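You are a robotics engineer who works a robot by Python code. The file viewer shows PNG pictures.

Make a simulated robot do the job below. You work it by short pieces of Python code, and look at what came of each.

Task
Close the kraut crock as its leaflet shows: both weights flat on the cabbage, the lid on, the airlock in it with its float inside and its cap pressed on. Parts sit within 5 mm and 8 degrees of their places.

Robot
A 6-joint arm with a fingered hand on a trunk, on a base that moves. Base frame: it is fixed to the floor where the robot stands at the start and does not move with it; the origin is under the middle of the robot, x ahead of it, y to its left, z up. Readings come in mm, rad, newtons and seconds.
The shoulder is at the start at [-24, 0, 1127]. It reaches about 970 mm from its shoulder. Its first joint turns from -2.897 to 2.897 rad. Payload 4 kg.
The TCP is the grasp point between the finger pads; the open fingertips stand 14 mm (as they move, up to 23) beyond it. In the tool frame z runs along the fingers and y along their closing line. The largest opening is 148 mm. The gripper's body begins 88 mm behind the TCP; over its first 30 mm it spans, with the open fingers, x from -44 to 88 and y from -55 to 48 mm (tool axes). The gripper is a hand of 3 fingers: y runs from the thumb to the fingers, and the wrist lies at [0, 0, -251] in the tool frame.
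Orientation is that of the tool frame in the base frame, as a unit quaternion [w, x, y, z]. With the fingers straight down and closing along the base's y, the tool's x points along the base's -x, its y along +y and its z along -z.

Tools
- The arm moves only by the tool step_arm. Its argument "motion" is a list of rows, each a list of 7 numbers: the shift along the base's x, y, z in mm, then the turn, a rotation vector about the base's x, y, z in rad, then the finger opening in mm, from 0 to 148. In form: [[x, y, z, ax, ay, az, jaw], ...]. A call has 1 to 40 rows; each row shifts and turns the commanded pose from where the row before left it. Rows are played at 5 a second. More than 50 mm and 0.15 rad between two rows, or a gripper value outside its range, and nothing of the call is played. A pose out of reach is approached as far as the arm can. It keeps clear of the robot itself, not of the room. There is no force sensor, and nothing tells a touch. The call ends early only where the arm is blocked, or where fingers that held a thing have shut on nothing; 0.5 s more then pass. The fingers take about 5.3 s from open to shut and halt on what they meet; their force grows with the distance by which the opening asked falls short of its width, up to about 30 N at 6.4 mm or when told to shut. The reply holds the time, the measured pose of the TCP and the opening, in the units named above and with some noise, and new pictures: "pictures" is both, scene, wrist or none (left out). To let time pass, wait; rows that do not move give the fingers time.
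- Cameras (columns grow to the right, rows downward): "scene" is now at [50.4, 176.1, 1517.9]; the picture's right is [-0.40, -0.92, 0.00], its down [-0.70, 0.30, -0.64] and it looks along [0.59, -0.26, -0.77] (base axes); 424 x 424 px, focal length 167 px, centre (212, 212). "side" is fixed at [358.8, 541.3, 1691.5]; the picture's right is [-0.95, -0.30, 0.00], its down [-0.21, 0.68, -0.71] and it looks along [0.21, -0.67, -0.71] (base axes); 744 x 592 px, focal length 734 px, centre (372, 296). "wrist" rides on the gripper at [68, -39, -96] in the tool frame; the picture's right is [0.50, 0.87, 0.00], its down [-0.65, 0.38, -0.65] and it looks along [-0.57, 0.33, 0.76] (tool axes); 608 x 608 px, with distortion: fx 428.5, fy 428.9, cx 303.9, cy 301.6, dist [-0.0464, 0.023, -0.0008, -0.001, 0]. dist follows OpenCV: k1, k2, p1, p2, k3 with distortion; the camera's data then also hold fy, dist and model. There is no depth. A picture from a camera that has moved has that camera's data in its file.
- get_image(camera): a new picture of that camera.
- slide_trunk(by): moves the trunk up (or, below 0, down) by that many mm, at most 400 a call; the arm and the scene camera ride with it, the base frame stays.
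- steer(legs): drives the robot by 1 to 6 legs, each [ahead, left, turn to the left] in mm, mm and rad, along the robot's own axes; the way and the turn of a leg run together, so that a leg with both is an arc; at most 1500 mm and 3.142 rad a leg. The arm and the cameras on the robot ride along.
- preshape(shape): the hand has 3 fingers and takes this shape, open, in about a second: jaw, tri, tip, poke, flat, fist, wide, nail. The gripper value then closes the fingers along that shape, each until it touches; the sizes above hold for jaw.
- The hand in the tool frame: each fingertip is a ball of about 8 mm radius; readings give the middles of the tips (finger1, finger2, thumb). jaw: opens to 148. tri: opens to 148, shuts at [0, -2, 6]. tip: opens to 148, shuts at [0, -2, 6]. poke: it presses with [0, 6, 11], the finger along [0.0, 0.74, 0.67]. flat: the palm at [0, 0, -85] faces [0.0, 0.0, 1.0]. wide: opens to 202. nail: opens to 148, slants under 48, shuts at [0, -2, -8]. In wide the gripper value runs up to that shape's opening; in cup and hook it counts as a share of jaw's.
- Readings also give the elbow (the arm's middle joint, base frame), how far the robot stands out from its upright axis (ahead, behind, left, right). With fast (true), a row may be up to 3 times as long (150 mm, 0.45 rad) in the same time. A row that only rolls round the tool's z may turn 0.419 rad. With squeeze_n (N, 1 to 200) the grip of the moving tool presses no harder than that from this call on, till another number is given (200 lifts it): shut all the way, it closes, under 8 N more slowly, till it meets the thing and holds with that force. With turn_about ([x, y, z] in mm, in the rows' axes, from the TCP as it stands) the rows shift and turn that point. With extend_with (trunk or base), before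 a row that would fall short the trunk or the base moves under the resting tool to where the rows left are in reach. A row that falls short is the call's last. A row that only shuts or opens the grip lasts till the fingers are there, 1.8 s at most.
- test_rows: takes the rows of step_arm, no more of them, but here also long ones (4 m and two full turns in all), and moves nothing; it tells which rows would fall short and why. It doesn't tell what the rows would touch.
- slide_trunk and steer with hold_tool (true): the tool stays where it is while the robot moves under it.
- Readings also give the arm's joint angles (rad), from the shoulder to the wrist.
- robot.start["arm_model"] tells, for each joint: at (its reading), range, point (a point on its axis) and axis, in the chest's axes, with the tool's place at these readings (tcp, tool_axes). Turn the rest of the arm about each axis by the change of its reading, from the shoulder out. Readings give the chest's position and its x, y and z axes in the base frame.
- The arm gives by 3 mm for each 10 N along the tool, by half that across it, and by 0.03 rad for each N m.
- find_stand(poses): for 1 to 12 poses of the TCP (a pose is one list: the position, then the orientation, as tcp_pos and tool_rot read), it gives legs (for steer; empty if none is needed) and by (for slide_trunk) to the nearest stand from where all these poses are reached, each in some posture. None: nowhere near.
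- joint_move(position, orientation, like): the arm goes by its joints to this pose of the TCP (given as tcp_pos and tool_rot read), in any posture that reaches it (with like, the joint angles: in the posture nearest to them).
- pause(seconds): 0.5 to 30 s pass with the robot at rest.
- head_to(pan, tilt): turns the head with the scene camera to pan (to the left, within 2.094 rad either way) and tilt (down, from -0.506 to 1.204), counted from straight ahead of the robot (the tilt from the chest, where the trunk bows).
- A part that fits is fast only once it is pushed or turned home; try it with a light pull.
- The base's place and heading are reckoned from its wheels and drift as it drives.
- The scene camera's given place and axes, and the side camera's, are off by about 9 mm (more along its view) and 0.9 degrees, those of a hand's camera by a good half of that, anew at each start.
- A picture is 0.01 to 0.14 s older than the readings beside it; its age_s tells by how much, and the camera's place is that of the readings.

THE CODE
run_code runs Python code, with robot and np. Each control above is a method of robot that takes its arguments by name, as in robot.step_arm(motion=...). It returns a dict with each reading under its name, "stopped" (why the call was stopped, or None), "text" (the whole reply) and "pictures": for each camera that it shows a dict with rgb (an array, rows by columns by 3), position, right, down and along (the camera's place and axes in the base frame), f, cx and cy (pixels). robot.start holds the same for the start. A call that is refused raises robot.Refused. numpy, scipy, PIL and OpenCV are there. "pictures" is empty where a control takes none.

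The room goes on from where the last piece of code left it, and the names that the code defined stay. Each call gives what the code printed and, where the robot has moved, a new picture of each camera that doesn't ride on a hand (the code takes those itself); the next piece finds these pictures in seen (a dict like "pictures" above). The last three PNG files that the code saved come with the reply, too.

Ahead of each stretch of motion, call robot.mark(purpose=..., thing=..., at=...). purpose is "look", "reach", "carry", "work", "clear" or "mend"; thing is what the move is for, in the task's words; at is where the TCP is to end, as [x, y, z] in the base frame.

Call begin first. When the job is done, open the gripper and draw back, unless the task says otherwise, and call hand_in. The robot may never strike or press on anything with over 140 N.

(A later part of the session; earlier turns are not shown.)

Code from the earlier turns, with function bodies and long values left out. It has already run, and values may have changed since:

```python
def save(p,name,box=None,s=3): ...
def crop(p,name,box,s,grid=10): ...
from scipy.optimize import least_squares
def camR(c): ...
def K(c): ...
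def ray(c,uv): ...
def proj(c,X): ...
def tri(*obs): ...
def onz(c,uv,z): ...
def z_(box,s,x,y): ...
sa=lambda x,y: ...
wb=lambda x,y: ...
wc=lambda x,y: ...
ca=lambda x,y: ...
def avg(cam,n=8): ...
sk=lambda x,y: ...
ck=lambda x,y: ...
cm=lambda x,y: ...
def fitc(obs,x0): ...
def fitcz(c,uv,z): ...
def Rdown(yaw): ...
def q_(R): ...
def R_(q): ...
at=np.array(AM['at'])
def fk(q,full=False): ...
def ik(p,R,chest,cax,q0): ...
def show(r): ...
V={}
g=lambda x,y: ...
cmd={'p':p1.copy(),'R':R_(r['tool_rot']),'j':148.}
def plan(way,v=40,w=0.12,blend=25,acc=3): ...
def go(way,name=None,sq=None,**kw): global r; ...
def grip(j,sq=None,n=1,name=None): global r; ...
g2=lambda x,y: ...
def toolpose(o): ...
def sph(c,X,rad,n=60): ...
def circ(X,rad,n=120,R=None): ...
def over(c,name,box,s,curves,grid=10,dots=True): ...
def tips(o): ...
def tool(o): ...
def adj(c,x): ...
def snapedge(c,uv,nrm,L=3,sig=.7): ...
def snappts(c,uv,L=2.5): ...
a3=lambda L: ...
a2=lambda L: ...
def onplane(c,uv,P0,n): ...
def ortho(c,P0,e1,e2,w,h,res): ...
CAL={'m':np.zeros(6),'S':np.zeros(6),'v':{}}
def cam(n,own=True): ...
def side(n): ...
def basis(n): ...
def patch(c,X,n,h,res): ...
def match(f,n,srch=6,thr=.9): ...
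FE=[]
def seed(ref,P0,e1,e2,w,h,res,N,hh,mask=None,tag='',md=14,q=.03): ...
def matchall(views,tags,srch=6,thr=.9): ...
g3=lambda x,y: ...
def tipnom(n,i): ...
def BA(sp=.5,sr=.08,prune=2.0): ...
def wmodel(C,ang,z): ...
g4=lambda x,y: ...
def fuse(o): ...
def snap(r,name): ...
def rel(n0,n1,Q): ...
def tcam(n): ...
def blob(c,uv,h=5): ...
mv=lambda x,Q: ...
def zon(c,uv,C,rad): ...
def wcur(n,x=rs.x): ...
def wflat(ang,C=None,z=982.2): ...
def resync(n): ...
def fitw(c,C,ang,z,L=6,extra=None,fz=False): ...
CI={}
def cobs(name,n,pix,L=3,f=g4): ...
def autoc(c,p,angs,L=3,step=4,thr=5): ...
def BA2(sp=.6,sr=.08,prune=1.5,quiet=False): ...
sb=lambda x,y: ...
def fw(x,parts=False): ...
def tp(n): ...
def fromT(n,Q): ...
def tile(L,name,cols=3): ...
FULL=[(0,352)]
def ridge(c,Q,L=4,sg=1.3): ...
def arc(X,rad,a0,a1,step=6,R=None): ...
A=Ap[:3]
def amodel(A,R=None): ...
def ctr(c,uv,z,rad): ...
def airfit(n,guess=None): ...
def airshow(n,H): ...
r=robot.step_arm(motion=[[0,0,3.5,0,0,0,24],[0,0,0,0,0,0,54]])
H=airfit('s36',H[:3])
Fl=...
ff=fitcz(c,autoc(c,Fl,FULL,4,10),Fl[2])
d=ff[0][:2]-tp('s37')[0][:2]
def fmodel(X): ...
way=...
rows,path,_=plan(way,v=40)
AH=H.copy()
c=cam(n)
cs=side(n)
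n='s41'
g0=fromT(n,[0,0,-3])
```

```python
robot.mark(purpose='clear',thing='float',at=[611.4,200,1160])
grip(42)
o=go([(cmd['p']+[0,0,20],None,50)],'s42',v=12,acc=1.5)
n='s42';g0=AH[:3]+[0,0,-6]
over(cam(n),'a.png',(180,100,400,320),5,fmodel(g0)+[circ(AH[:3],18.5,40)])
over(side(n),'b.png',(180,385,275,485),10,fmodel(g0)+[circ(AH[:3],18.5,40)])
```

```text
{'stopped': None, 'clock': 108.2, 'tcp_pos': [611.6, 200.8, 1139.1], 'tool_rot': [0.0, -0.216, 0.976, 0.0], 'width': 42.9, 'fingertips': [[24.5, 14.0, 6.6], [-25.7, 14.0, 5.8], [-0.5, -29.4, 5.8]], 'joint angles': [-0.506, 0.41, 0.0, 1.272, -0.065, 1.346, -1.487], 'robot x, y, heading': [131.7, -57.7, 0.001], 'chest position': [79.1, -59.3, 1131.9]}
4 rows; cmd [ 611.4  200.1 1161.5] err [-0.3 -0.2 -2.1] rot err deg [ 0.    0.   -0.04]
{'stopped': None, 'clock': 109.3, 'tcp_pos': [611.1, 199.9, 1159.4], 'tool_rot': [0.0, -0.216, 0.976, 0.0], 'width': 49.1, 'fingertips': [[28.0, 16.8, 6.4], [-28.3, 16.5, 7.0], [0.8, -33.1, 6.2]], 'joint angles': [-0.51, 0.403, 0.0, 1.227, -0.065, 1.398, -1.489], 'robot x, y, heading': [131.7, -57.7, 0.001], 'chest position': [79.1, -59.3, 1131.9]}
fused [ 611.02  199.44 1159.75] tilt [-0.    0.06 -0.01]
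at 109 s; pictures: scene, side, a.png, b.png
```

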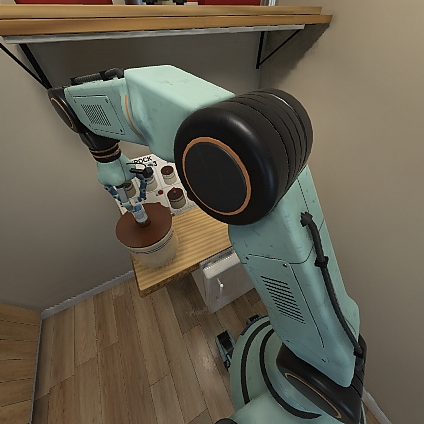

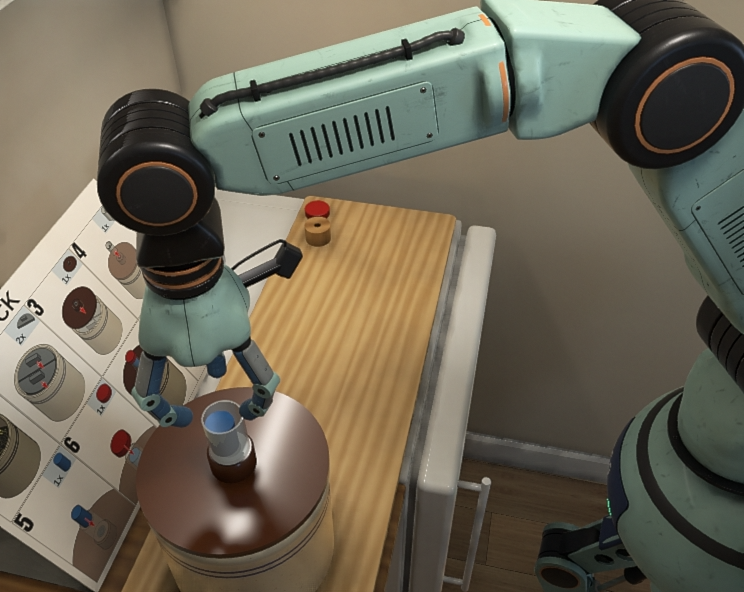

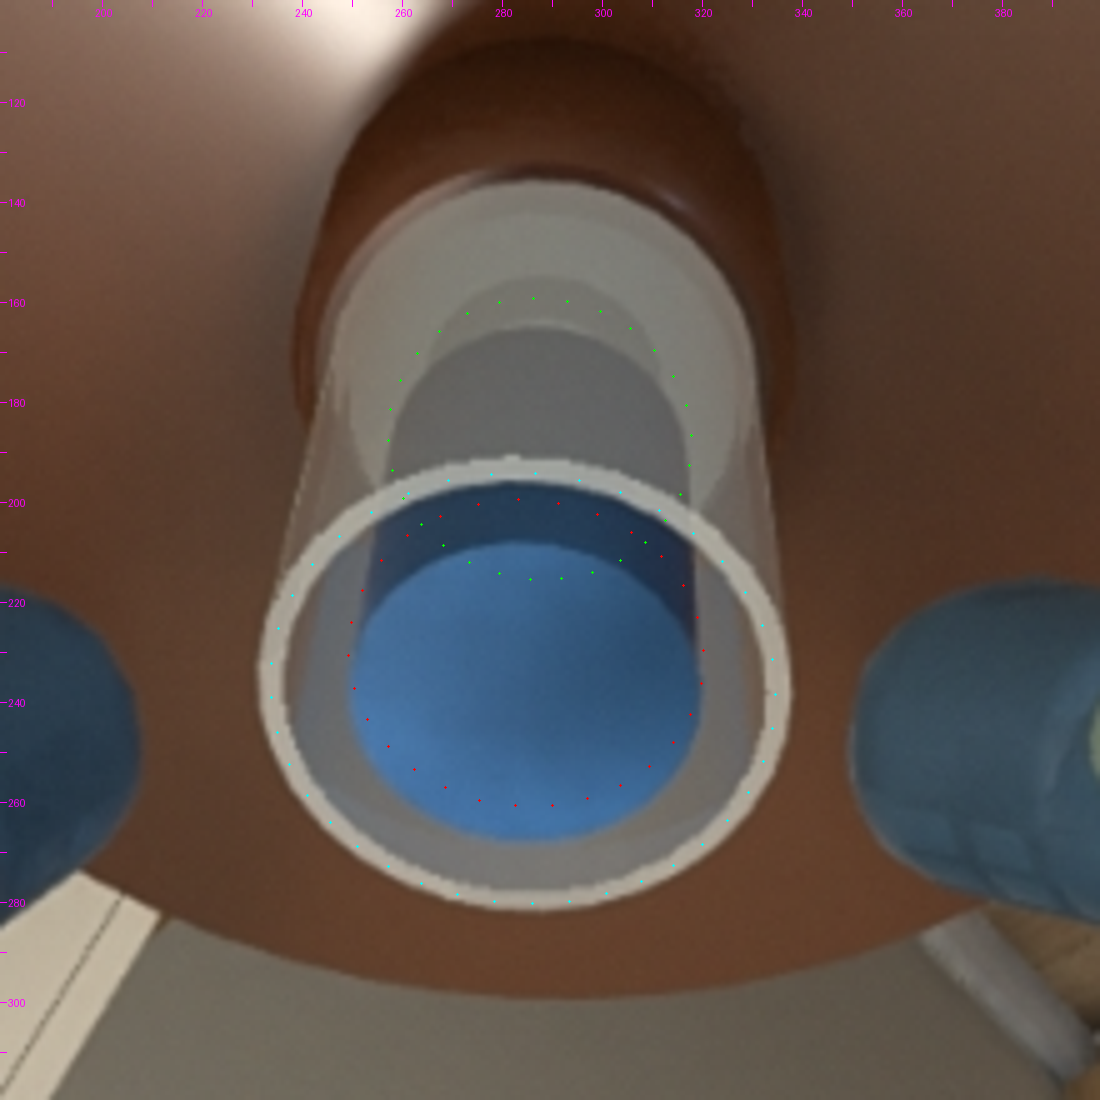

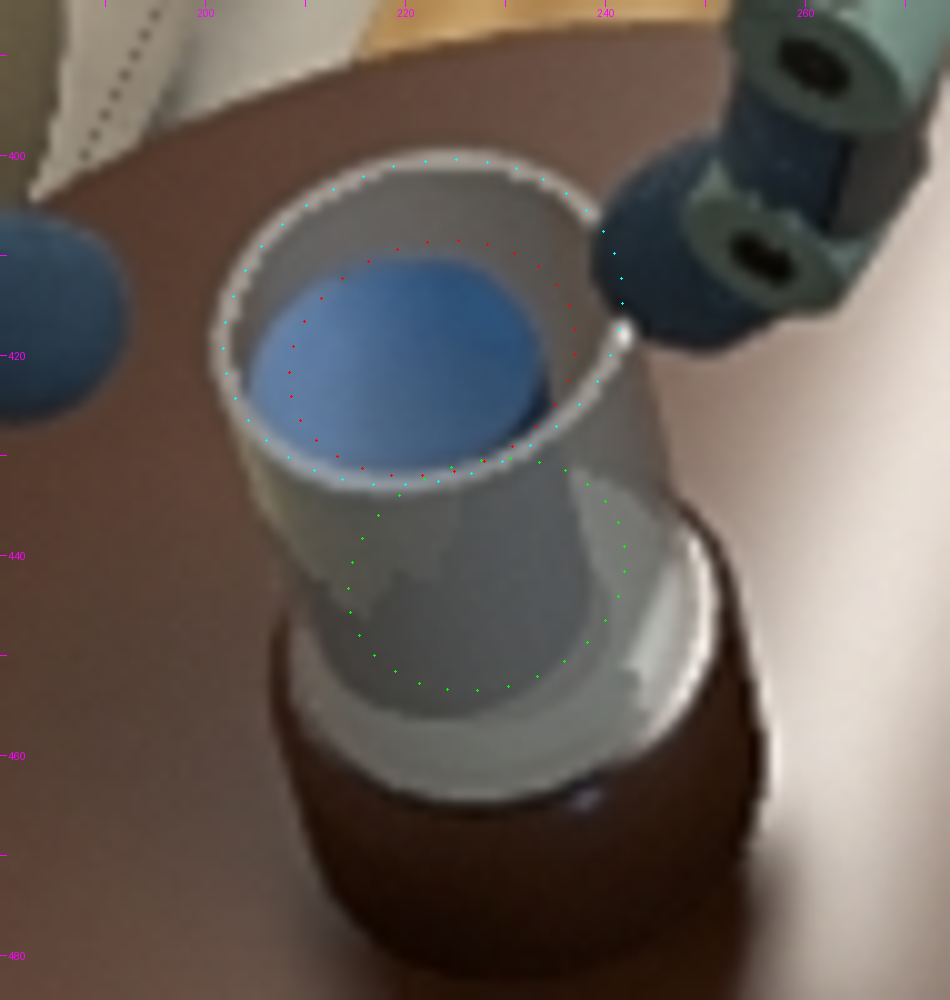

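```python
n='s42';H=airfit(n,AH[:3]);c=cam(n);cs=side(n);G2=CI['grom2']['p'];L2=CI['lid2']['p']
f0=np.r_[AH[:3]+[2.2,3,-6],13.4]
ft=fitc([(c,autoc(c,f0,FULL,3,10)),(cs,autoc(cs,f0,[(-130,30)],1.5,10))],f0);print('float top',ft,'off',ft[0][:3]-H[:3])
f1=ft[0]-[0,0,36,0]
fb=fitc([(c,autoc(c,f1,[(170,300)],3,10,2)),(cs,autoc(cs,f1,[(60,200)],1.5,10,2))],f1);print('float bottom',fb)
b0=np.r_[H[:2],H[2]-52.3,19.2]
print('airlock bottom',fitc([(c,autoc(c,b0,[(170,300)],2,10)),(cs,autoc(cs,b0,[(90,180)],1.5,10))],b0))
for k in('s35','s36','s37','s39','s40','s41','s42'):
    cs_=side(k);print(k,fitcz(cs_,ridge(cs_,arc(AH[:3],18.5,60,190,10),2.5,.8),AH[2])[0],fitcz(cs_,autoc(cs_,L2,[(-150,-110),(-10,30)],1.5,4),L2[2])[0],onz(cs_,ridge(cs_,arc(AH[:3],18.5,100,150,5),2.5,.8),AH[2]).mean(0))
print('crock',CI['rim']['p'])
```

```text
airlock top [ 611.13  199.85 1122.97   18.48] hole [ 611.38  199.79 1071.     10.92] tcp [ 611.37  199.6  1159.3 ]
float top (array([ 613.68,  202.87, 1116.8 ,   13.45]), np.float64(0.1890450939905142)) off [ 2.56  3.02 -6.18]
float bottom (array([ 613.65,  202.71, 1079.41,   13.49]), np.float64(0.09400765724324454))
airlock bottom (array([ 610.83,  199.87, 1070.66,   19.26]), np.float64(0.36131917866866115))
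s35 [611.17 199.95  18.44] [611.57 199.41  96.64] [ 601.06  214.5  1123.13]
s36 [611.3  199.76  18.69] [611.54 199.43  96.65] [ 601.04  214.54 1123.13]
s37 [611.23 200.02  18.45] [611.51 199.59  96.69] [ 601.02  214.55 1123.13]
s39 [611.23 200.02  18.45] [611.55 199.54  96.64] [ 601.02  214.55 1123.13]
s40 [611.22 199.99  18.48] [611.51 199.49  96.65] [ 601.04  214.54 1123.13]
s41 [611.4  198.92  19.34] [611.51 199.56  96.68] [ 601.06  214.5  1123.13]
s42 [611.29 199.65  18.71] [611.51 199.5   96.66] [ 601.04  214.52 1123.13]
crock [ 610.92  200.24 1031.95   85.65]
at 109 s; pictures: none, as the robot has not moved
```

```python
cp=CI['cap']['p'];print(cp)
ch=np.array(r['chest position']);cax=np.array(r['chest axes'])
for s in(0,60,90,110):
    print('shift',s)
    for p in[(761.5,-411.5,880),(761.5,-411.5,925),(745,-390,980),(611,200,1170)]:
        P_=np.array(p)+[0,s,0];q,e=ik(P_,Rdown(25),ch,cax,at)
        print('  ',p,q,round(e,1),robot.test_rows(motion=[[*(P_-cmd['p']),0,0,0,50]])['text'][:90].replace('\n',' '))
cs=side('s42');CI['cap']['obs']['S']=autoc(cs,cp,[(-160,20)],1.5,10);CI['cap']['obs']['s32']=autoc(cam('s32'),cp,[(-110,100)],4,8)
BA2(quiet=True);cp=CI['cap']['p']
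tile([(c_,cp[:3],32,[circ(cp[:3],cp[3],40),circ([*cp[:2],865],cp[3],40)]) for c_ in(cs,cam('s1'),cam('s31'),cam('s32'))],'a.png',2)
```

```text
[ 761.6  -411.53  876.11   22.44]
shift 0
   (761.5, -411.5, 880) [ 0.5   1.35  0.    0.21  0.06  1.44 -2.51] 13.6 would fall short: row 1 (row 1: the arm is stretched; short by 30.0 mm and 0.0 rad; no cle
   (761.5, -411.5, 925) [ 0.51  1.29  0.    0.21  0.06  1.49 -2.51] 14.8 would fall short: row 1 (row 1: the arm is stretched; short by 32.0 mm and 0.0 rad; no cle
   (745, -390, 980) [ 0.49  1.21  0.    0.21  0.06  1.6  -2.49] 0.3 every row is in reach fingertips at the last pose, as now bent (base frame): [[713.0, -386
   (611, 200, 1170) [-0.51  0.4   0.    1.21 -0.06  1.42 -1.49] 0.0 every row is in reach fingertips at the last pose, as now bent (base frame): [[579.0, 204.
shift 60
   (761.5, -411.5, 880) [ 0.43  1.2   0.    0.52  0.06  1.3  -2.44] 0.0 every row is in reach fingertips at the last pose, as now bent (base frame): [[729.0, -348
   (761.5, -411.5, 925) [ 0.43  1.15  0.    0.49  0.06  1.38 -2.44] 0.0 every row is in reach fingertips at the last pose, as now bent (base frame): [[729.0, -348
   (745, -390, 980) [ 0.42  0.95  0.    0.74  0.05  1.33 -2.43] 0.0 every row is in reach fingertips at the last pose, as now bent (base frame): [[713.0, -326
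   (611, 200, 1170) [-0.6   0.51  0.    1.04 -0.07  1.49 -1.4 ] 0.0 every row is in reach fingertips at the last pose, as now bent (base frame): [[579.0, 264.
shift 90
   (761.5, -411.5, 880) [ 0.39  1.11  0.    0.69  0.05  1.22 -2.41] 0.0 every row is in reach fingertips at the last pose, as now bent (base frame): [[729.0, -318
   (761.5, -411.5, 925) [ 0.39  1.06  0.    0.67  0.05  1.29 -2.41] 0.0 every row is in reach fingertips at the last pose, as now bent (base frame): [[729.0, -318
   (745, -390, 980) [ 0.37  0.89  0.    0.85  0.05  1.28 -2.39] 0.0 every row is in reach fingertips at the last pose, as now bent (base frame): [[713.0, -296
   (611, 200, 1170) [-0.65  0.57  0.    0.93 -0.08  1.54 -1.36] 0.0 every row is in reach fingertips at the last pose, as now bent (base frame): [[579.0, 294.
shift 110
   (761.5, -411.5, 880) [ 0.36  1.08  0.    0.77  0.05  1.18 -2.38] 0.0 every row is in reach fingertips at the last pose, as now bent (base frame): [[729.0, -298
   (761.5, -411.5, 925) [ 0.36  1.02  0.    0.75  0.05  1.25 -2.38] 0.0 every row is in reach fingertips at the last pose, as now bent (base frame): [[729.0, -298
   (745, -390, 980) [ 0.35  0.86  0.    0.9   0.05  1.25 -2.36] 0.0 every row is in reach fingertips at the last pose, as now bent (base frame): [[713.0, -276
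   (611, 200, 1170) [-0.67  0.62  0.    0.84 -0.08  1.57 -1.34] 0.0 every row is in reach fingertips at the last pose, as now bent (base frame): [[579.0, 314.
mount [ 7.44 -4.98 -5.41 -0.02 -0.02 -0.  ] +- [0.14 0.17 0.36 0.04 0.04 0.04] 
side [ 4.37  5.1  -0.83  0.12 -0.08  0.1 ] +- [0.65 0.77 0.84 0.04 0.04 0.05] rt 8.390145365225795 tip rms 0.5325793898939678
rim [ 610.93  200.24 1031.95   85.66] {'S': 0.6, 's9': 1.2, 's8': 0.7, 's13': 1.8, 's18': 1.1, 's21': 2.2}
grom [ 610.94 -171.84  908.5    10.94] {'S': 0.1, 's1': 0.2, 's2': 0.1, 's18': 0.1, 's21': 0.2, 's17': 0.2, 's22': 0.1}
lid [ 610.8  -171.8   881.39   96.75] {'s1': 0.1, 's2': 0.2, 'S': 0.2, 's22': 0.1}
float [ 752.81 -207.4   901.77   13.4 ] {'S': 0.3, 's1': 0.6, 's16': 0.7, 's17': 1.4, 's29': 0.6}
grom2 [ 611.39  199.8  1070.98   10.92] {'s28': 0.1, 's27': 0.2, 'S': 0.1, 's33': 0.1}
lid2 [ 611.38  199.9  1043.42   96.82] {'s28': 0.8, 'S': 0.2, 's33': 0.3, 's34': 1.5, 's35': 0.6, 's36': 0.8, 's42': 0.9}
air [ 735.91 -347.2   946.32   18.49] {'s29': 0.3, 's14': 0.9, 's16': 0.5, 's17': 0.6, 'S': 0.3}
cap [ 761.79 -411.55  875.75   22.48] {'s29': 0.2, 's1': 0.3, 'S': 0.3, 's32': 0.2}
h33 [ 611.12  200.02 1160.31   18.54] {'s33': 0.4, 'S': 0.2}
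hs34 [ 610.88  198.78 1130.14   18.57] {'s34': 0.5, 'S': 0.1}
hs35 [ 611.19  199.98 1123.09   18.44] {'s35': 1.3, 'S': 0.1}
hs36 [ 611.18  200.04 1123.13   18.46] {'s36': 0.1, 'S': 0.3}
hs42 [ 611.14  199.87 1122.95   18.49] {'s42': 0.1, 'S': 0.2}
at 109 s; pictures: scene, side, a.png
```

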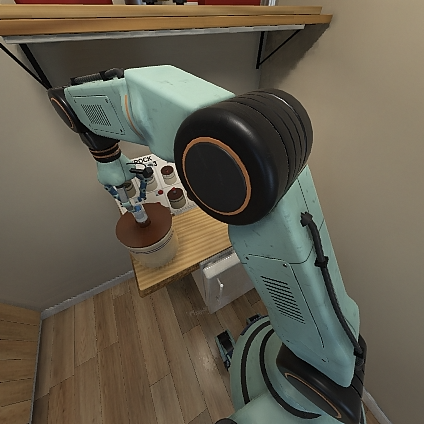

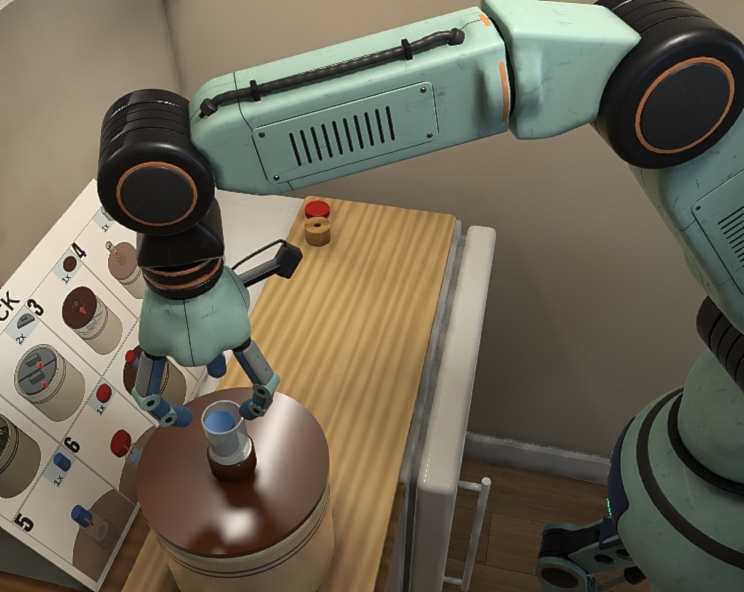

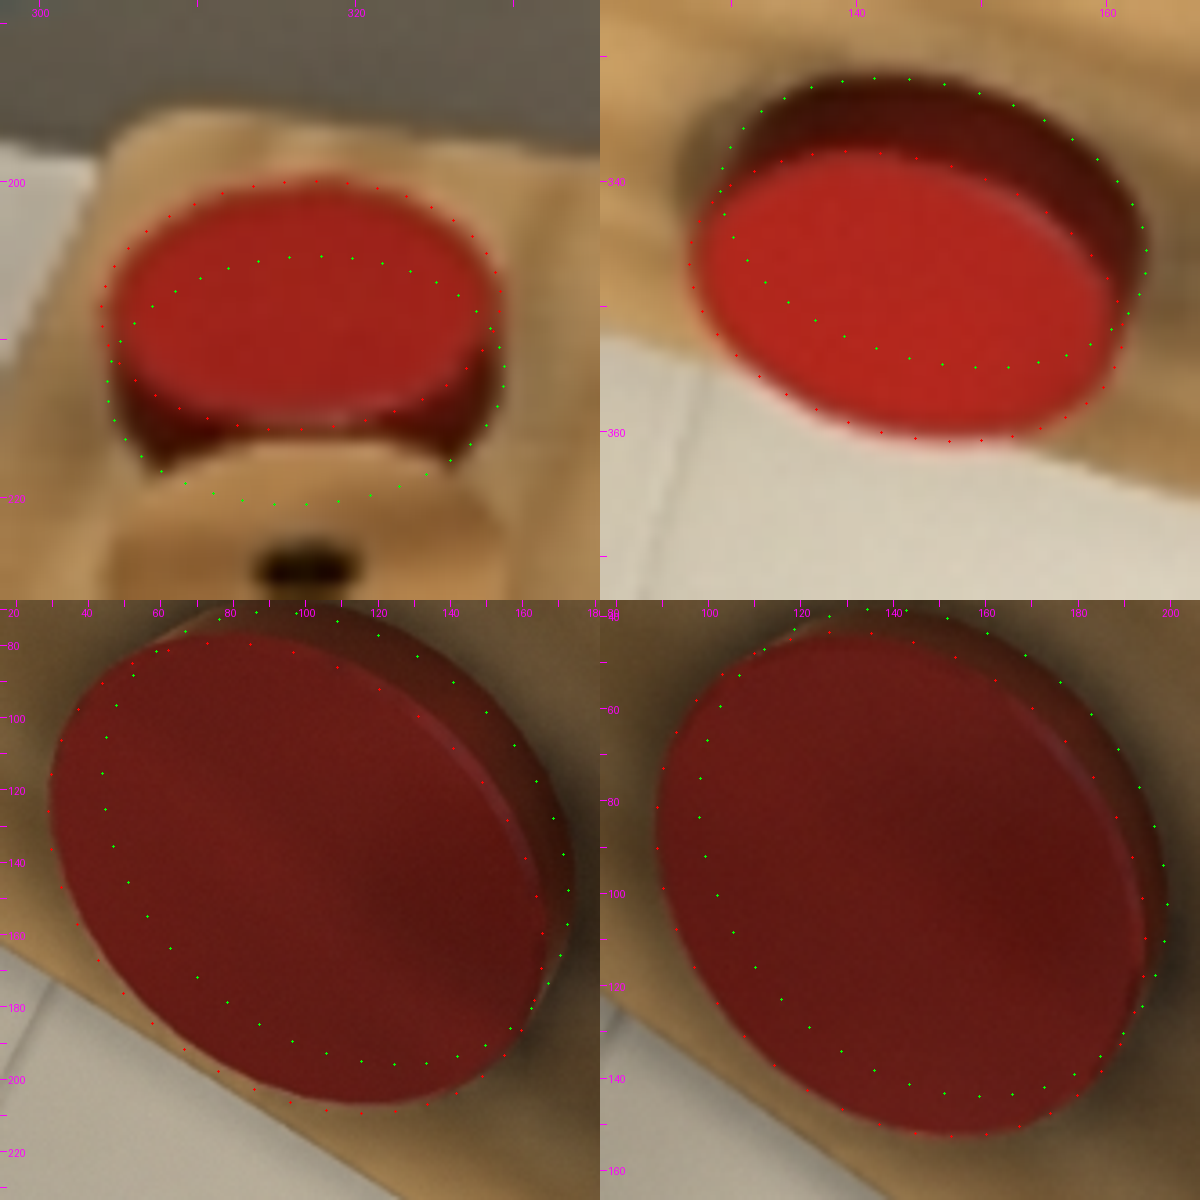

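```python
robot.mark(purpose='reach',thing='cap',at=[761.8,-411.5,879])
r=robot.steer(legs=[[0,-90,0]]);print(r['text'])
o=snap(r,'s43')
over(cam('s43'),'a.png',(0,0,608,608),1.8,[circ(AH[:3],18.5,40),circ(L2[:3],L2[3])])
```

```text
clock: 110.6
tcp_pos: [610.4, 112.6, 1159.6]
tool_rot: [-0.001, -0.218, 0.976, 0.002]
width: 49.1
shape: jaw
fingertips: [[28.0, 16.8, 6.4], [-28.3, 16.5, 7.0], [0.8, -33.1, 6.2]]
joint angles: [-0.51, 0.405, 0.0, 1.223, -0.063, 1.398, -1.489]
elbow: [308.3, -56.1, 1432.5]
trunk travel left (down, up): [-276.0, 41.0]
robot x, y, heading: [132.7, -144.3, 0.007]
stands out: [533.0, 277.0, 353.0, 260.0]
chest position: [78.7, -149.9, 1130.3]
chest axes: [[0.9914, 0.006, -0.1307], [-0.0059, 1.0, 0.0017], [0.1307, -0.0009, 0.9914]]
head pan, tilt: [-0.41, 0.873]
fused [ 610.43  111.81 1160.09] tilt [0.11 0.17 0.22]
at 111 s; pictures: scene, side, a.png
```

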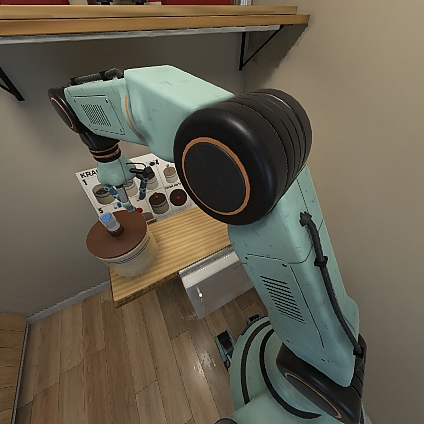

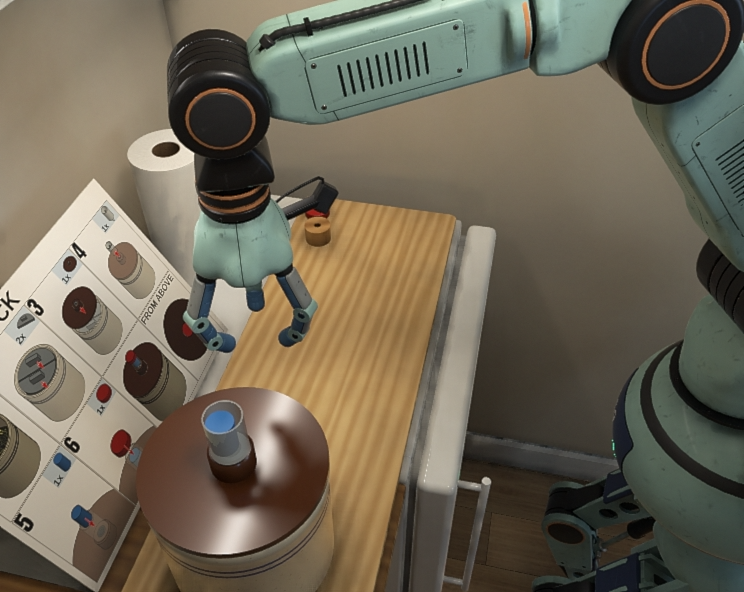

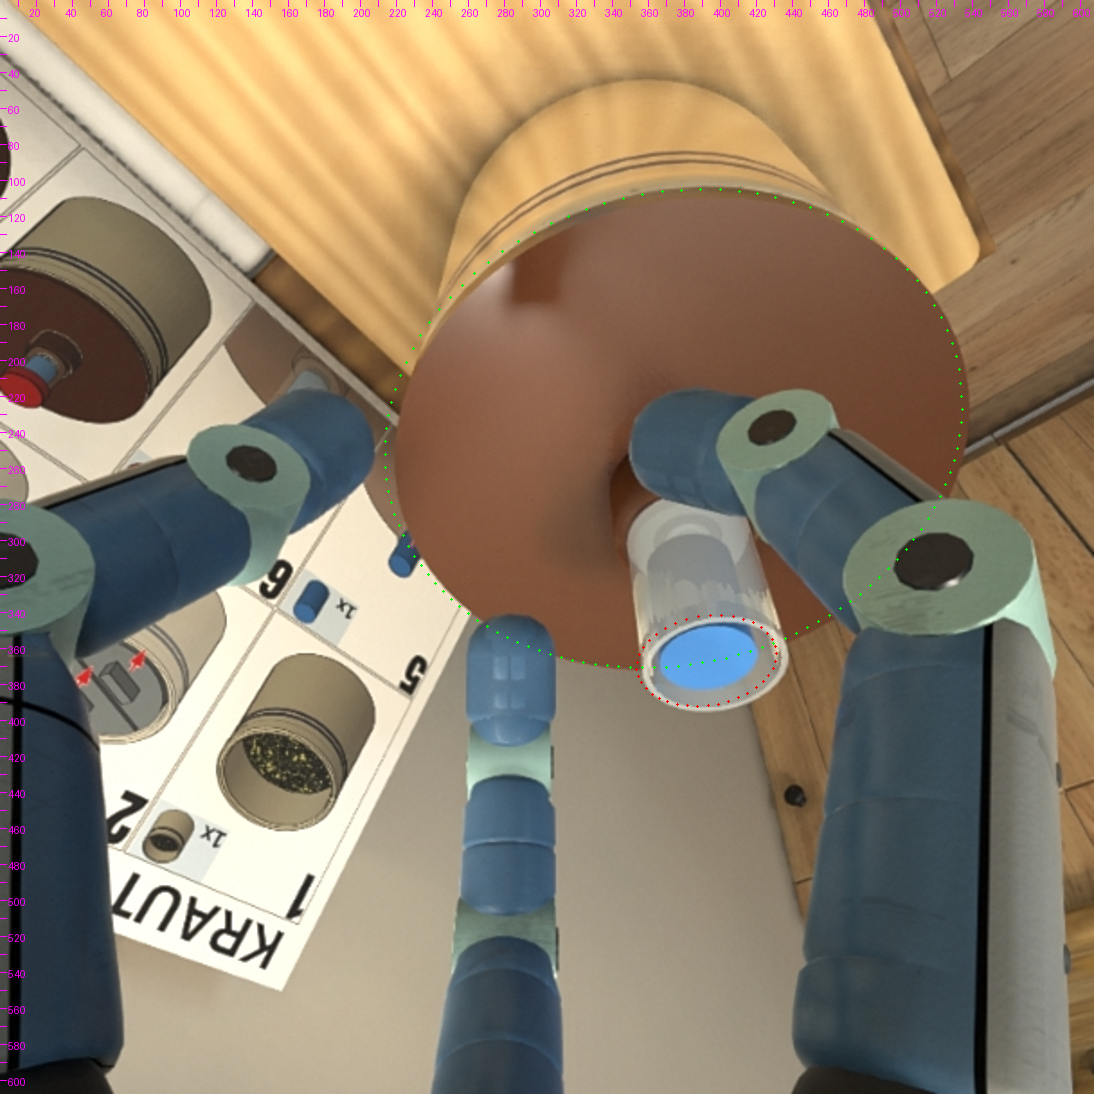

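```python
def locate(n,circs=(),feat=True,srch=7,sr=.15,prior=None,sp=(4,4,1)):
    c0=cam(n,False);fs=[]
    if prior is not None:CAL['v'][n]=np.r_[camR(c0).T@prior,0,0,0]
    if feat:
        for f in FE:
            if f['tag']=='leaf' and len(f['obs'])>=3:
                u=match(f,n,srch,.88)
                if u is not None:fs.append((f['X'],u))
    pr=np.zeros(3) if prior is None else np.array(prior)
    def fn(x):
        c=adj(c0,x);o=[(camR(c0)@x[:3]-pr)/sp,x[3:]/sr]
        if fs:o.append((proj(c,np.array([a for a,b in fs]))-np.array([b for a,b in fs])).ravel()/.5)
        for p,uv in circs:
            Q=onz(c,uv,p[2]);o.append((np.linalg.norm(Q[:,:2]-p[:2],axis=1)-p[3])*c['f']/np.linalg.norm(Q-c['position'],axis=1)/.8)
        return np.concatenate(o)
    s=least_squares(fn,CAL['v'].get(n,np.zeros(6)),loss='soft_l1',f_scale=2);CAL['v'][n]=s.x
    print(n,len(fs),'feats; shift',camR(c0)@s.x[:3],'rot',camR(c0)@s.x[3:],'rms',s.fun[6:].std().round(2),'TCP true',tp(n)[0])
locate('s43')
cmd['p']=tool(V['s43'])[0]+[0,0,1];cmd['R']=tool(V['s43'])[1]
dr=tp('s43')[0]-tool(V['s43'])[0];dr[2]=0;print(dr)
way=[((680,-110,1080),Rdown(24),58),(np.array([756,-402,965])-dr,Rdown(22),64),(np.r_[cp[:2],922]-dr,None,64,25)]
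rows,path,_=plan(way,v=44);t=robot.test_rows(motion=rows)['text'];print(t)
if t.startswith('every'):
    o=go(way,'s44',v=44)
    over(cam('s44'),'a.png',(0,0,608,608),1.8,[circ(cp[:3]-dr,cp[3],40),circ(np.r_[cp[:2],864.5]-dr,cp[3],40),circ(np.r_[A[:2],894.3]-dr,22.3,40)])
```

```text
s43 21 feats; shift [ 1.54 -3.93  0.1 ] rot [ 0.05  0.04 -0.01] rms 1.24 TCP true [ 611.92  107.96 1160.21]
[ 1.49 -3.85  0.  ]
every row is in reach
fingertips at the last pose, as now bent (base frame): [[728.0, -400.0, 914.0], [780.0, -380.0, 914.0], [773.0, -436.0, 914.0]]
18 rows; cmd [ 760.3 -407.7  922. ] err [0.8 3.  0.2] rot err deg [0.09 0.13 0.15]
{'stopped': None, 'clock': 114.5, 'tcp_pos': [761.1, -404.7, 922.2], 'tool_rot': [-0.001, -0.192, 0.981, 0.001], 'width': 61.8, 'fingertips': [[34.0, 19.9, 6.5], [-33.3, 19.9, 6.0], [0.2, -39.8, 5.6]], 'joint angles': [0.389, 1.061, 0.0, 0.675, 0.054, 1.288, -2.351], 'robot x, y, heading': [132.7, -144.3, 0.007], 'chest position': [79.9, -147.5, 1132.1]}
fused [ 761.86 -405.66  921.67] tilt [0.11 0.12 0.08]
at 115 s; pictures: scene, side, a.png
```

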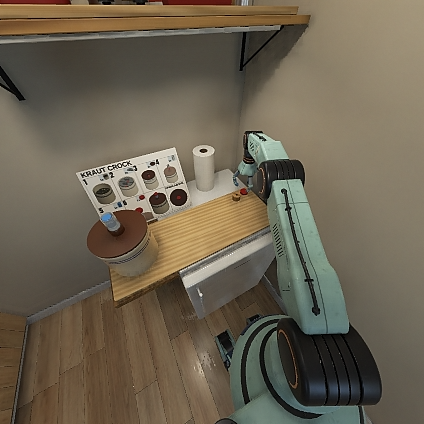

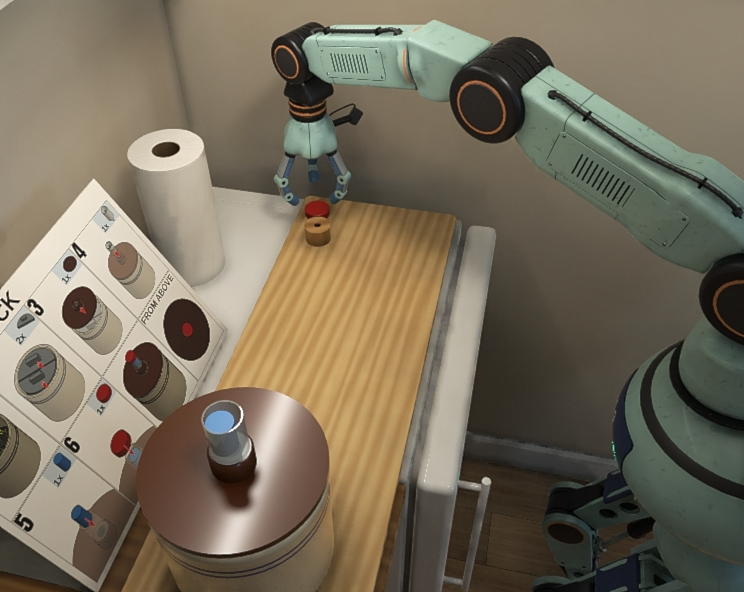

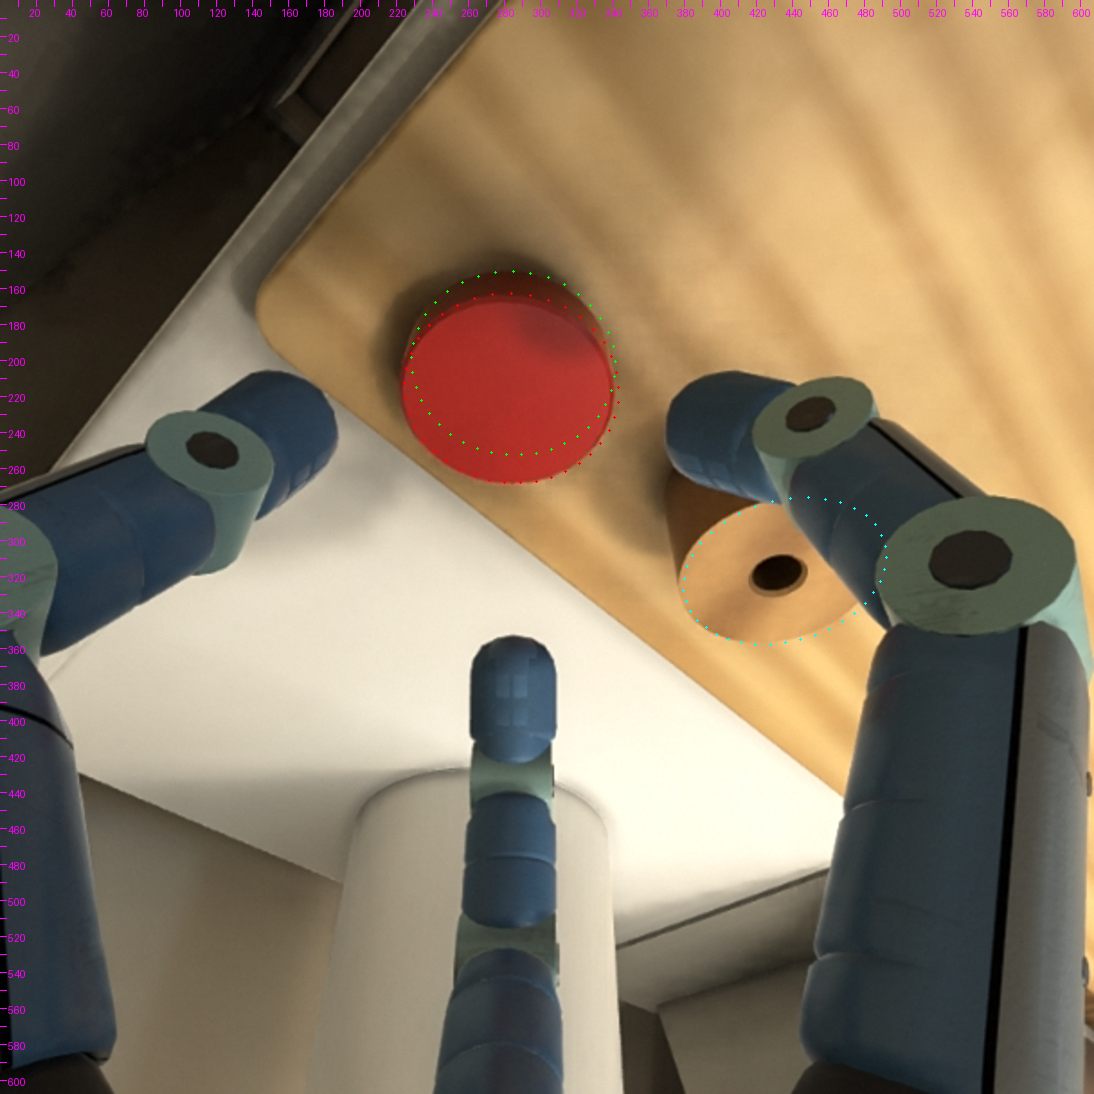

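```python
c=cam('s44');e=autoc(c,np.r_[cp[:3]-dr+[1,-.8,0],cp[3]],[(-50,150)],3,8);print(fitcz(c,e,cp[2]))
locate('s44',[(cp,e)],False,prior=dr,sp=(4,4,.6));d=cp[:2]-tp('s44')[0][:2];print(d)
o=go([((*(cmd['p'][:2]+d),902),None,60),((*(cmd['p'][:2]+d),879.7),None,58,8)],'s45',v=13,acc=2)
dr=tp('s44')[0]-tool(V['s44'])[0];c=cam('s45')
e=autoc(c,np.r_[cp[:3]-dr,cp[3]],[(-40,140)],4,8);print(fitcz(c,e,cp[2]));locate('s45',[(cp,e)],False,prior=dr,sp=(1,1,.6))
over(cam('s45'),'a.png',(110,130,460,430),3,[circ(cp[:3],cp[3],40),circ(np.r_[cp[:2],864.5],cp[3],40)])
crop(side('s45'),'b.png',(275,160,360,245),10)
```

```text
(array([ 761.19, -407.94,   22.37]), np.float64(0.14813410184885345))
s44 0 feats; shift [ 0.46 -3.79  0.29] rot [ 0.03 -0.02  0.  ] rms 0.47 TCP true [ 762.35 -409.4   922.02]
[-0.55 -2.15]
7 rows; cmd [ 759.75 -409.85  879.7 ] err [-1.25  1.45  1.9 ] rot err deg [0.09 0.13 0.15]
{'stopped': None, 'clock': 116.4, 'tcp_pos': [758.5, -408.4, 881.6], 'tool_rot': [-0.001, -0.192, 0.981, 0.001], 'width': 59.3, 'fingertips': [[32.1, 18.9, 6.3], [-32.3, 18.5, 6.0], [-0.1, -38.0, 5.4]], 'joint angles': [0.391, 1.105, 0.0, 0.705, 0.056, 1.215, -2.358], 'robot x, y, heading': [132.7, -144.3, 0.007], 'chest position': [79.5, -147.3, 1132.1]}
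fused [ 758.67 -408.41  881.42] tilt [0.08 0.14 0.14]
(array([ 761.51, -407.56,   22.35]), np.float64(0.43599172812750664))
s45 0 feats; shift [ 0.4  -4.19  0.42] rot [ 0.03  0.07 -0.01] rms 1.61 TCP true [ 758.96 -412.56  881.8 ]
at 116 s; pictures: scene, side, a.png, b.png
```

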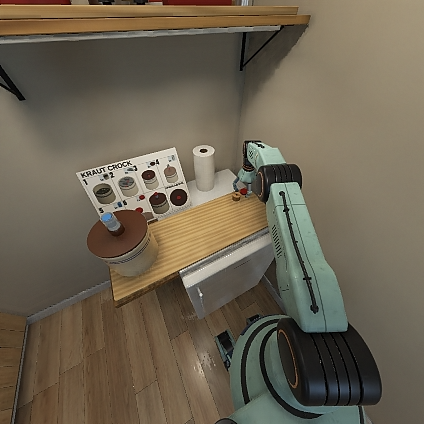

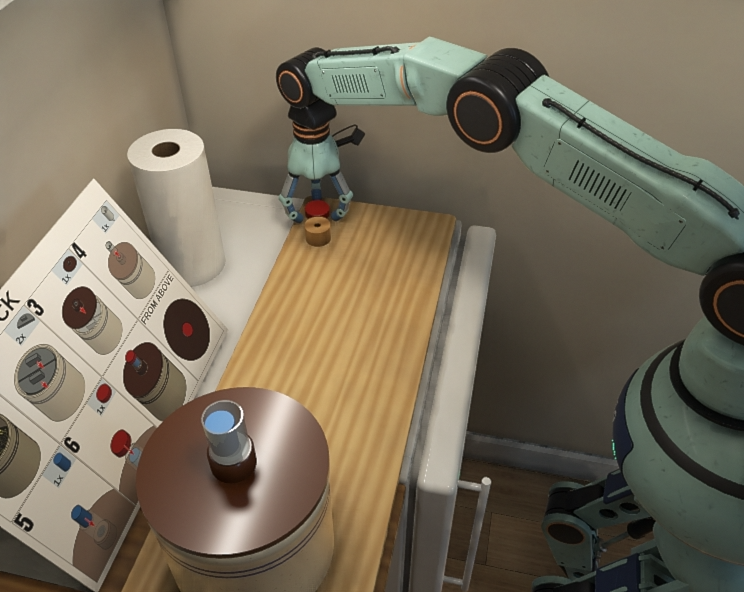

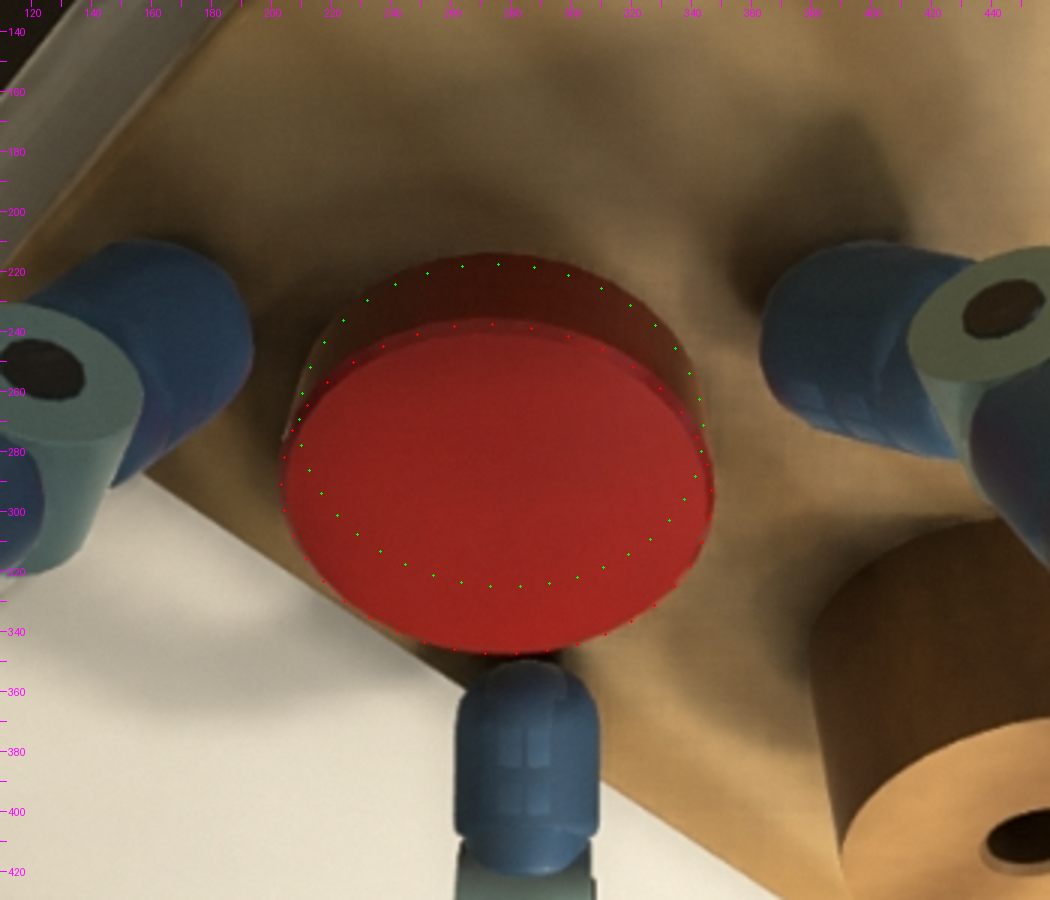

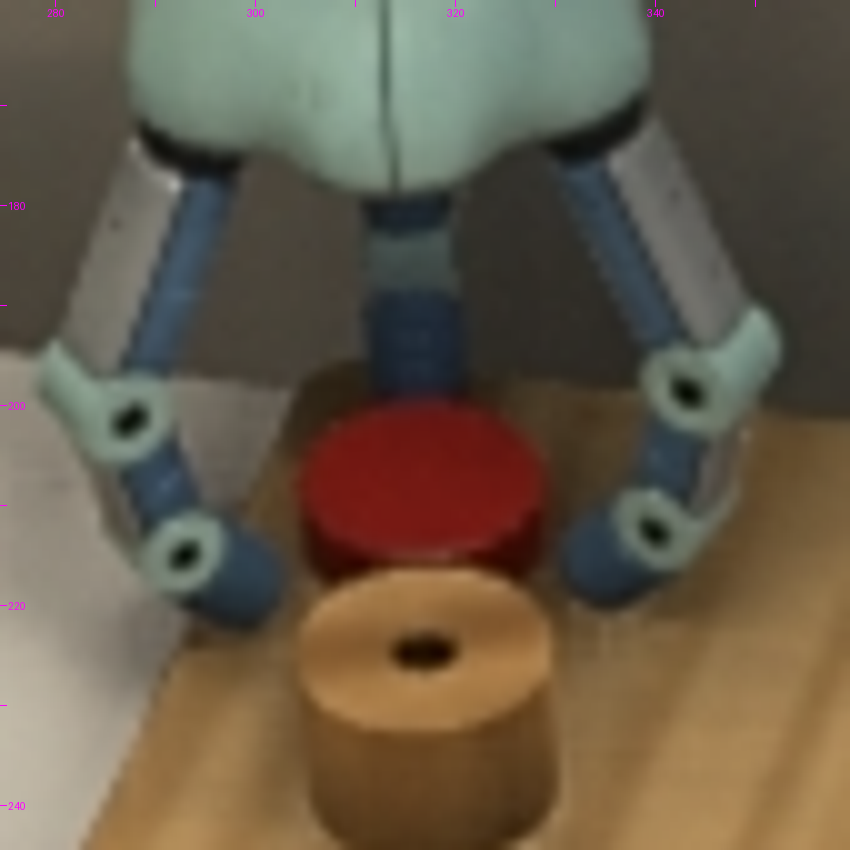

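```python
o=go([(cmd['p']+[1.8,.4,-3.8],None,52)],'s46',v=3,acc=.5)
c=cam('s46');e=autoc(c,np.r_[cp[:3]-dr,cp[3]],[(-40,140)],4,8);locate('s46',[(cp,e)],False,prior=dr,sp=(1,1,.6))
over(cam('s46'),'a.png',(110,130,460,430),3,[circ(cp[:3],cp[3],40),circ(np.r_[cp[:2],864.5],cp[3],40)])
over(side('s46'),'b.png',(275,160,360,245),10,[sph(side('s46'),fromT('s46',t),8,30) for t in r['fingertips']])
```

```text
2 rows; cmd [ 761.55 -409.45  875.9 ] err [-1.15  1.15  4.2 ] rot err deg [-0.54 -0.22  0.01]
{'stopped': None, 'clock': 117.3, 'tcp_pos': [760.4, -408.3, 880.1], 'tool_rot': [0.001, -0.191, 0.982, -0.005], 'width': 50.5, 'fingertips': [[24.2, 14.2, 3.8], [-23.7, 13.7, 4.1], [-0.1, -31.1, 3.6]], 'joint angles': [0.387, 1.105, 0.0, 0.71, 0.047, 1.197, -2.351], 'robot x, y, heading': [132.7, -144.3, 0.007], 'chest position': [78.0, -147.8, 1130.4]}
fused [ 761.04 -409.15  879.95] tilt [-0.48 -0.2  -0.03]
s46 0 feats; shift [-1.69 -3.13  0.24] rot [0.01 0.09 0.05] rms 0.89 TCP true [ 759.14 -412.21  880.1 ]
at 117 s; pictures: scene, side, a.png, b.png
```

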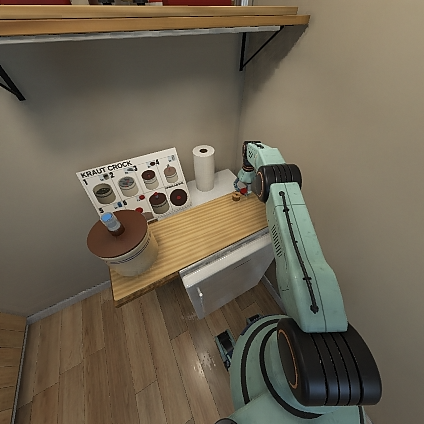

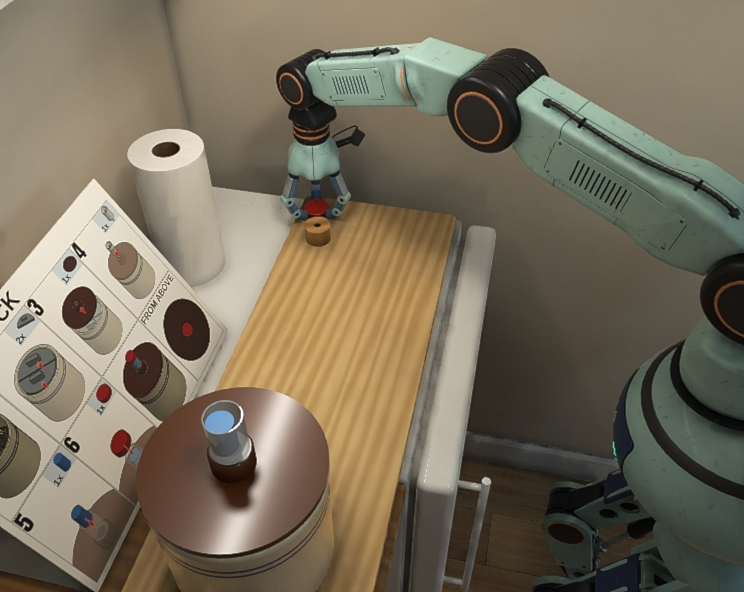

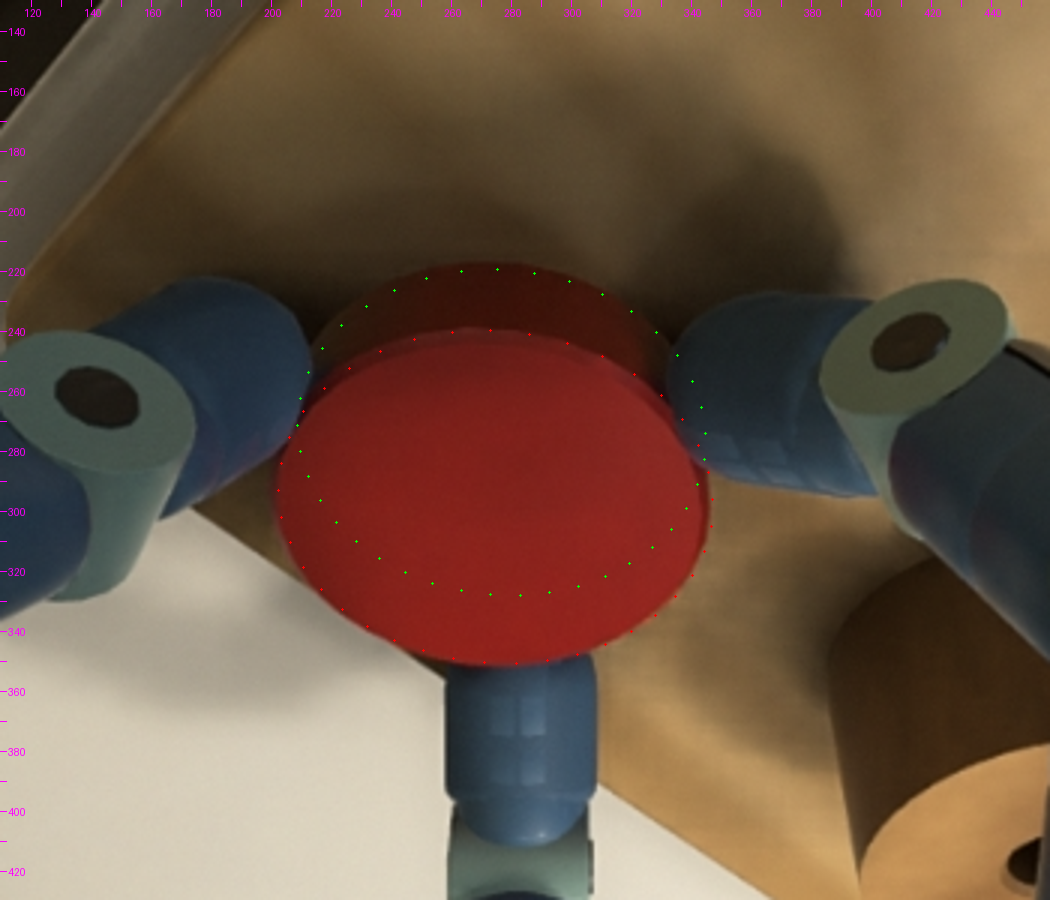

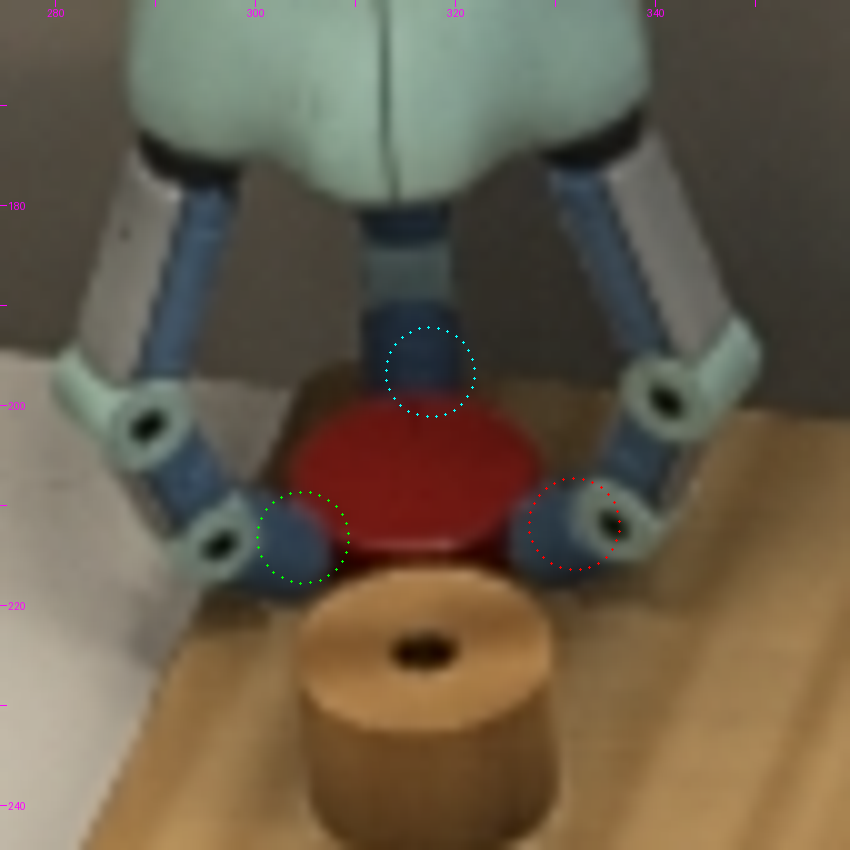

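```python
r=robot.step_arm(motion=[[.3,0,2.8,0,0,0,52],[0,0,0,0,0,0,34],[0,0,0,0,0,0,34]],squeeze_n=14);cmd['p']+=[.3,0,2.8];cmd['j']=34;show(r)
o=snap(r,'s47')
robot.mark(purpose='carry',thing='cap',at=[610,204,1130])
o=go([(cmd['p']+[0,0,22],None,None)],'s48',v=8,acc=1.5)
def capm(X,R=None):return [circ(X,22.5,40,R),circ(np.array(X)-(np.array([0,0,11.5]) if R is None else R.apply([0,0,11.5])),22.5,40,R)]
over(cam('s48'),'a.png',(110,130,460,430),3,capm(fromT('s48',[0,0,3])))
crop(side('s48'),'b.png',(275,150,360,235),10)
over(cam('s47'),'c.png',(110,130,460,430),3,capm(fromT('s47',[0,0,3])))
```

```text
{'stopped': None, 'clock': 118.2, 'tcp_pos': [761.5, -409.6, 879.8], 'tool_rot': [0.001, -0.191, 0.982, -0.001], 'width': 47.3, 'fingertips': [[22.7, 12.7, 3.9], [-23.1, 13.6, 4.4], [0.7, -29.2, 3.9]], 'joint angles': [0.387, 1.11, 0.0, 0.698, 0.051, 1.208, -2.353], 'robot x, y, heading': [132.7, -144.3, 0.007], 'chest position': [80.2, -148.4, 1130.6]}
fused [ 762.05 -409.14  879.23] tilt [-0.15 -0.12  0.  ]
5 rows; cmd [ 761.85 -409.45  900.7 ] err [-0.65  1.65 -1.6 ] rot err deg [ 0.13 -0.09  0.26]
{'stopped': None, 'clock': 119.5, 'tcp_pos': [761.2, -407.8, 899.1], 'tool_rot': [0.001, -0.193, 0.981, 0.001], 'width': 46.1, 'fingertips': [[23.1, 12.8, 4.2], [-22.7, 14.2, 3.9], [0.3, -28.7, 5.1]], 'joint angles': [0.387, 1.082, 0.0, 0.696, 0.052, 1.241, -2.353], 'robot x, y, heading': [132.7, -144.3, 0.007], 'chest position': [80.5, -148.4, 1130.6]}
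fused [ 761.73 -407.81  898.75] tilt [ 0.03 -0.09  0.14]
at 120 s; pictures: scene, side, a.png, b.png, c.png
```

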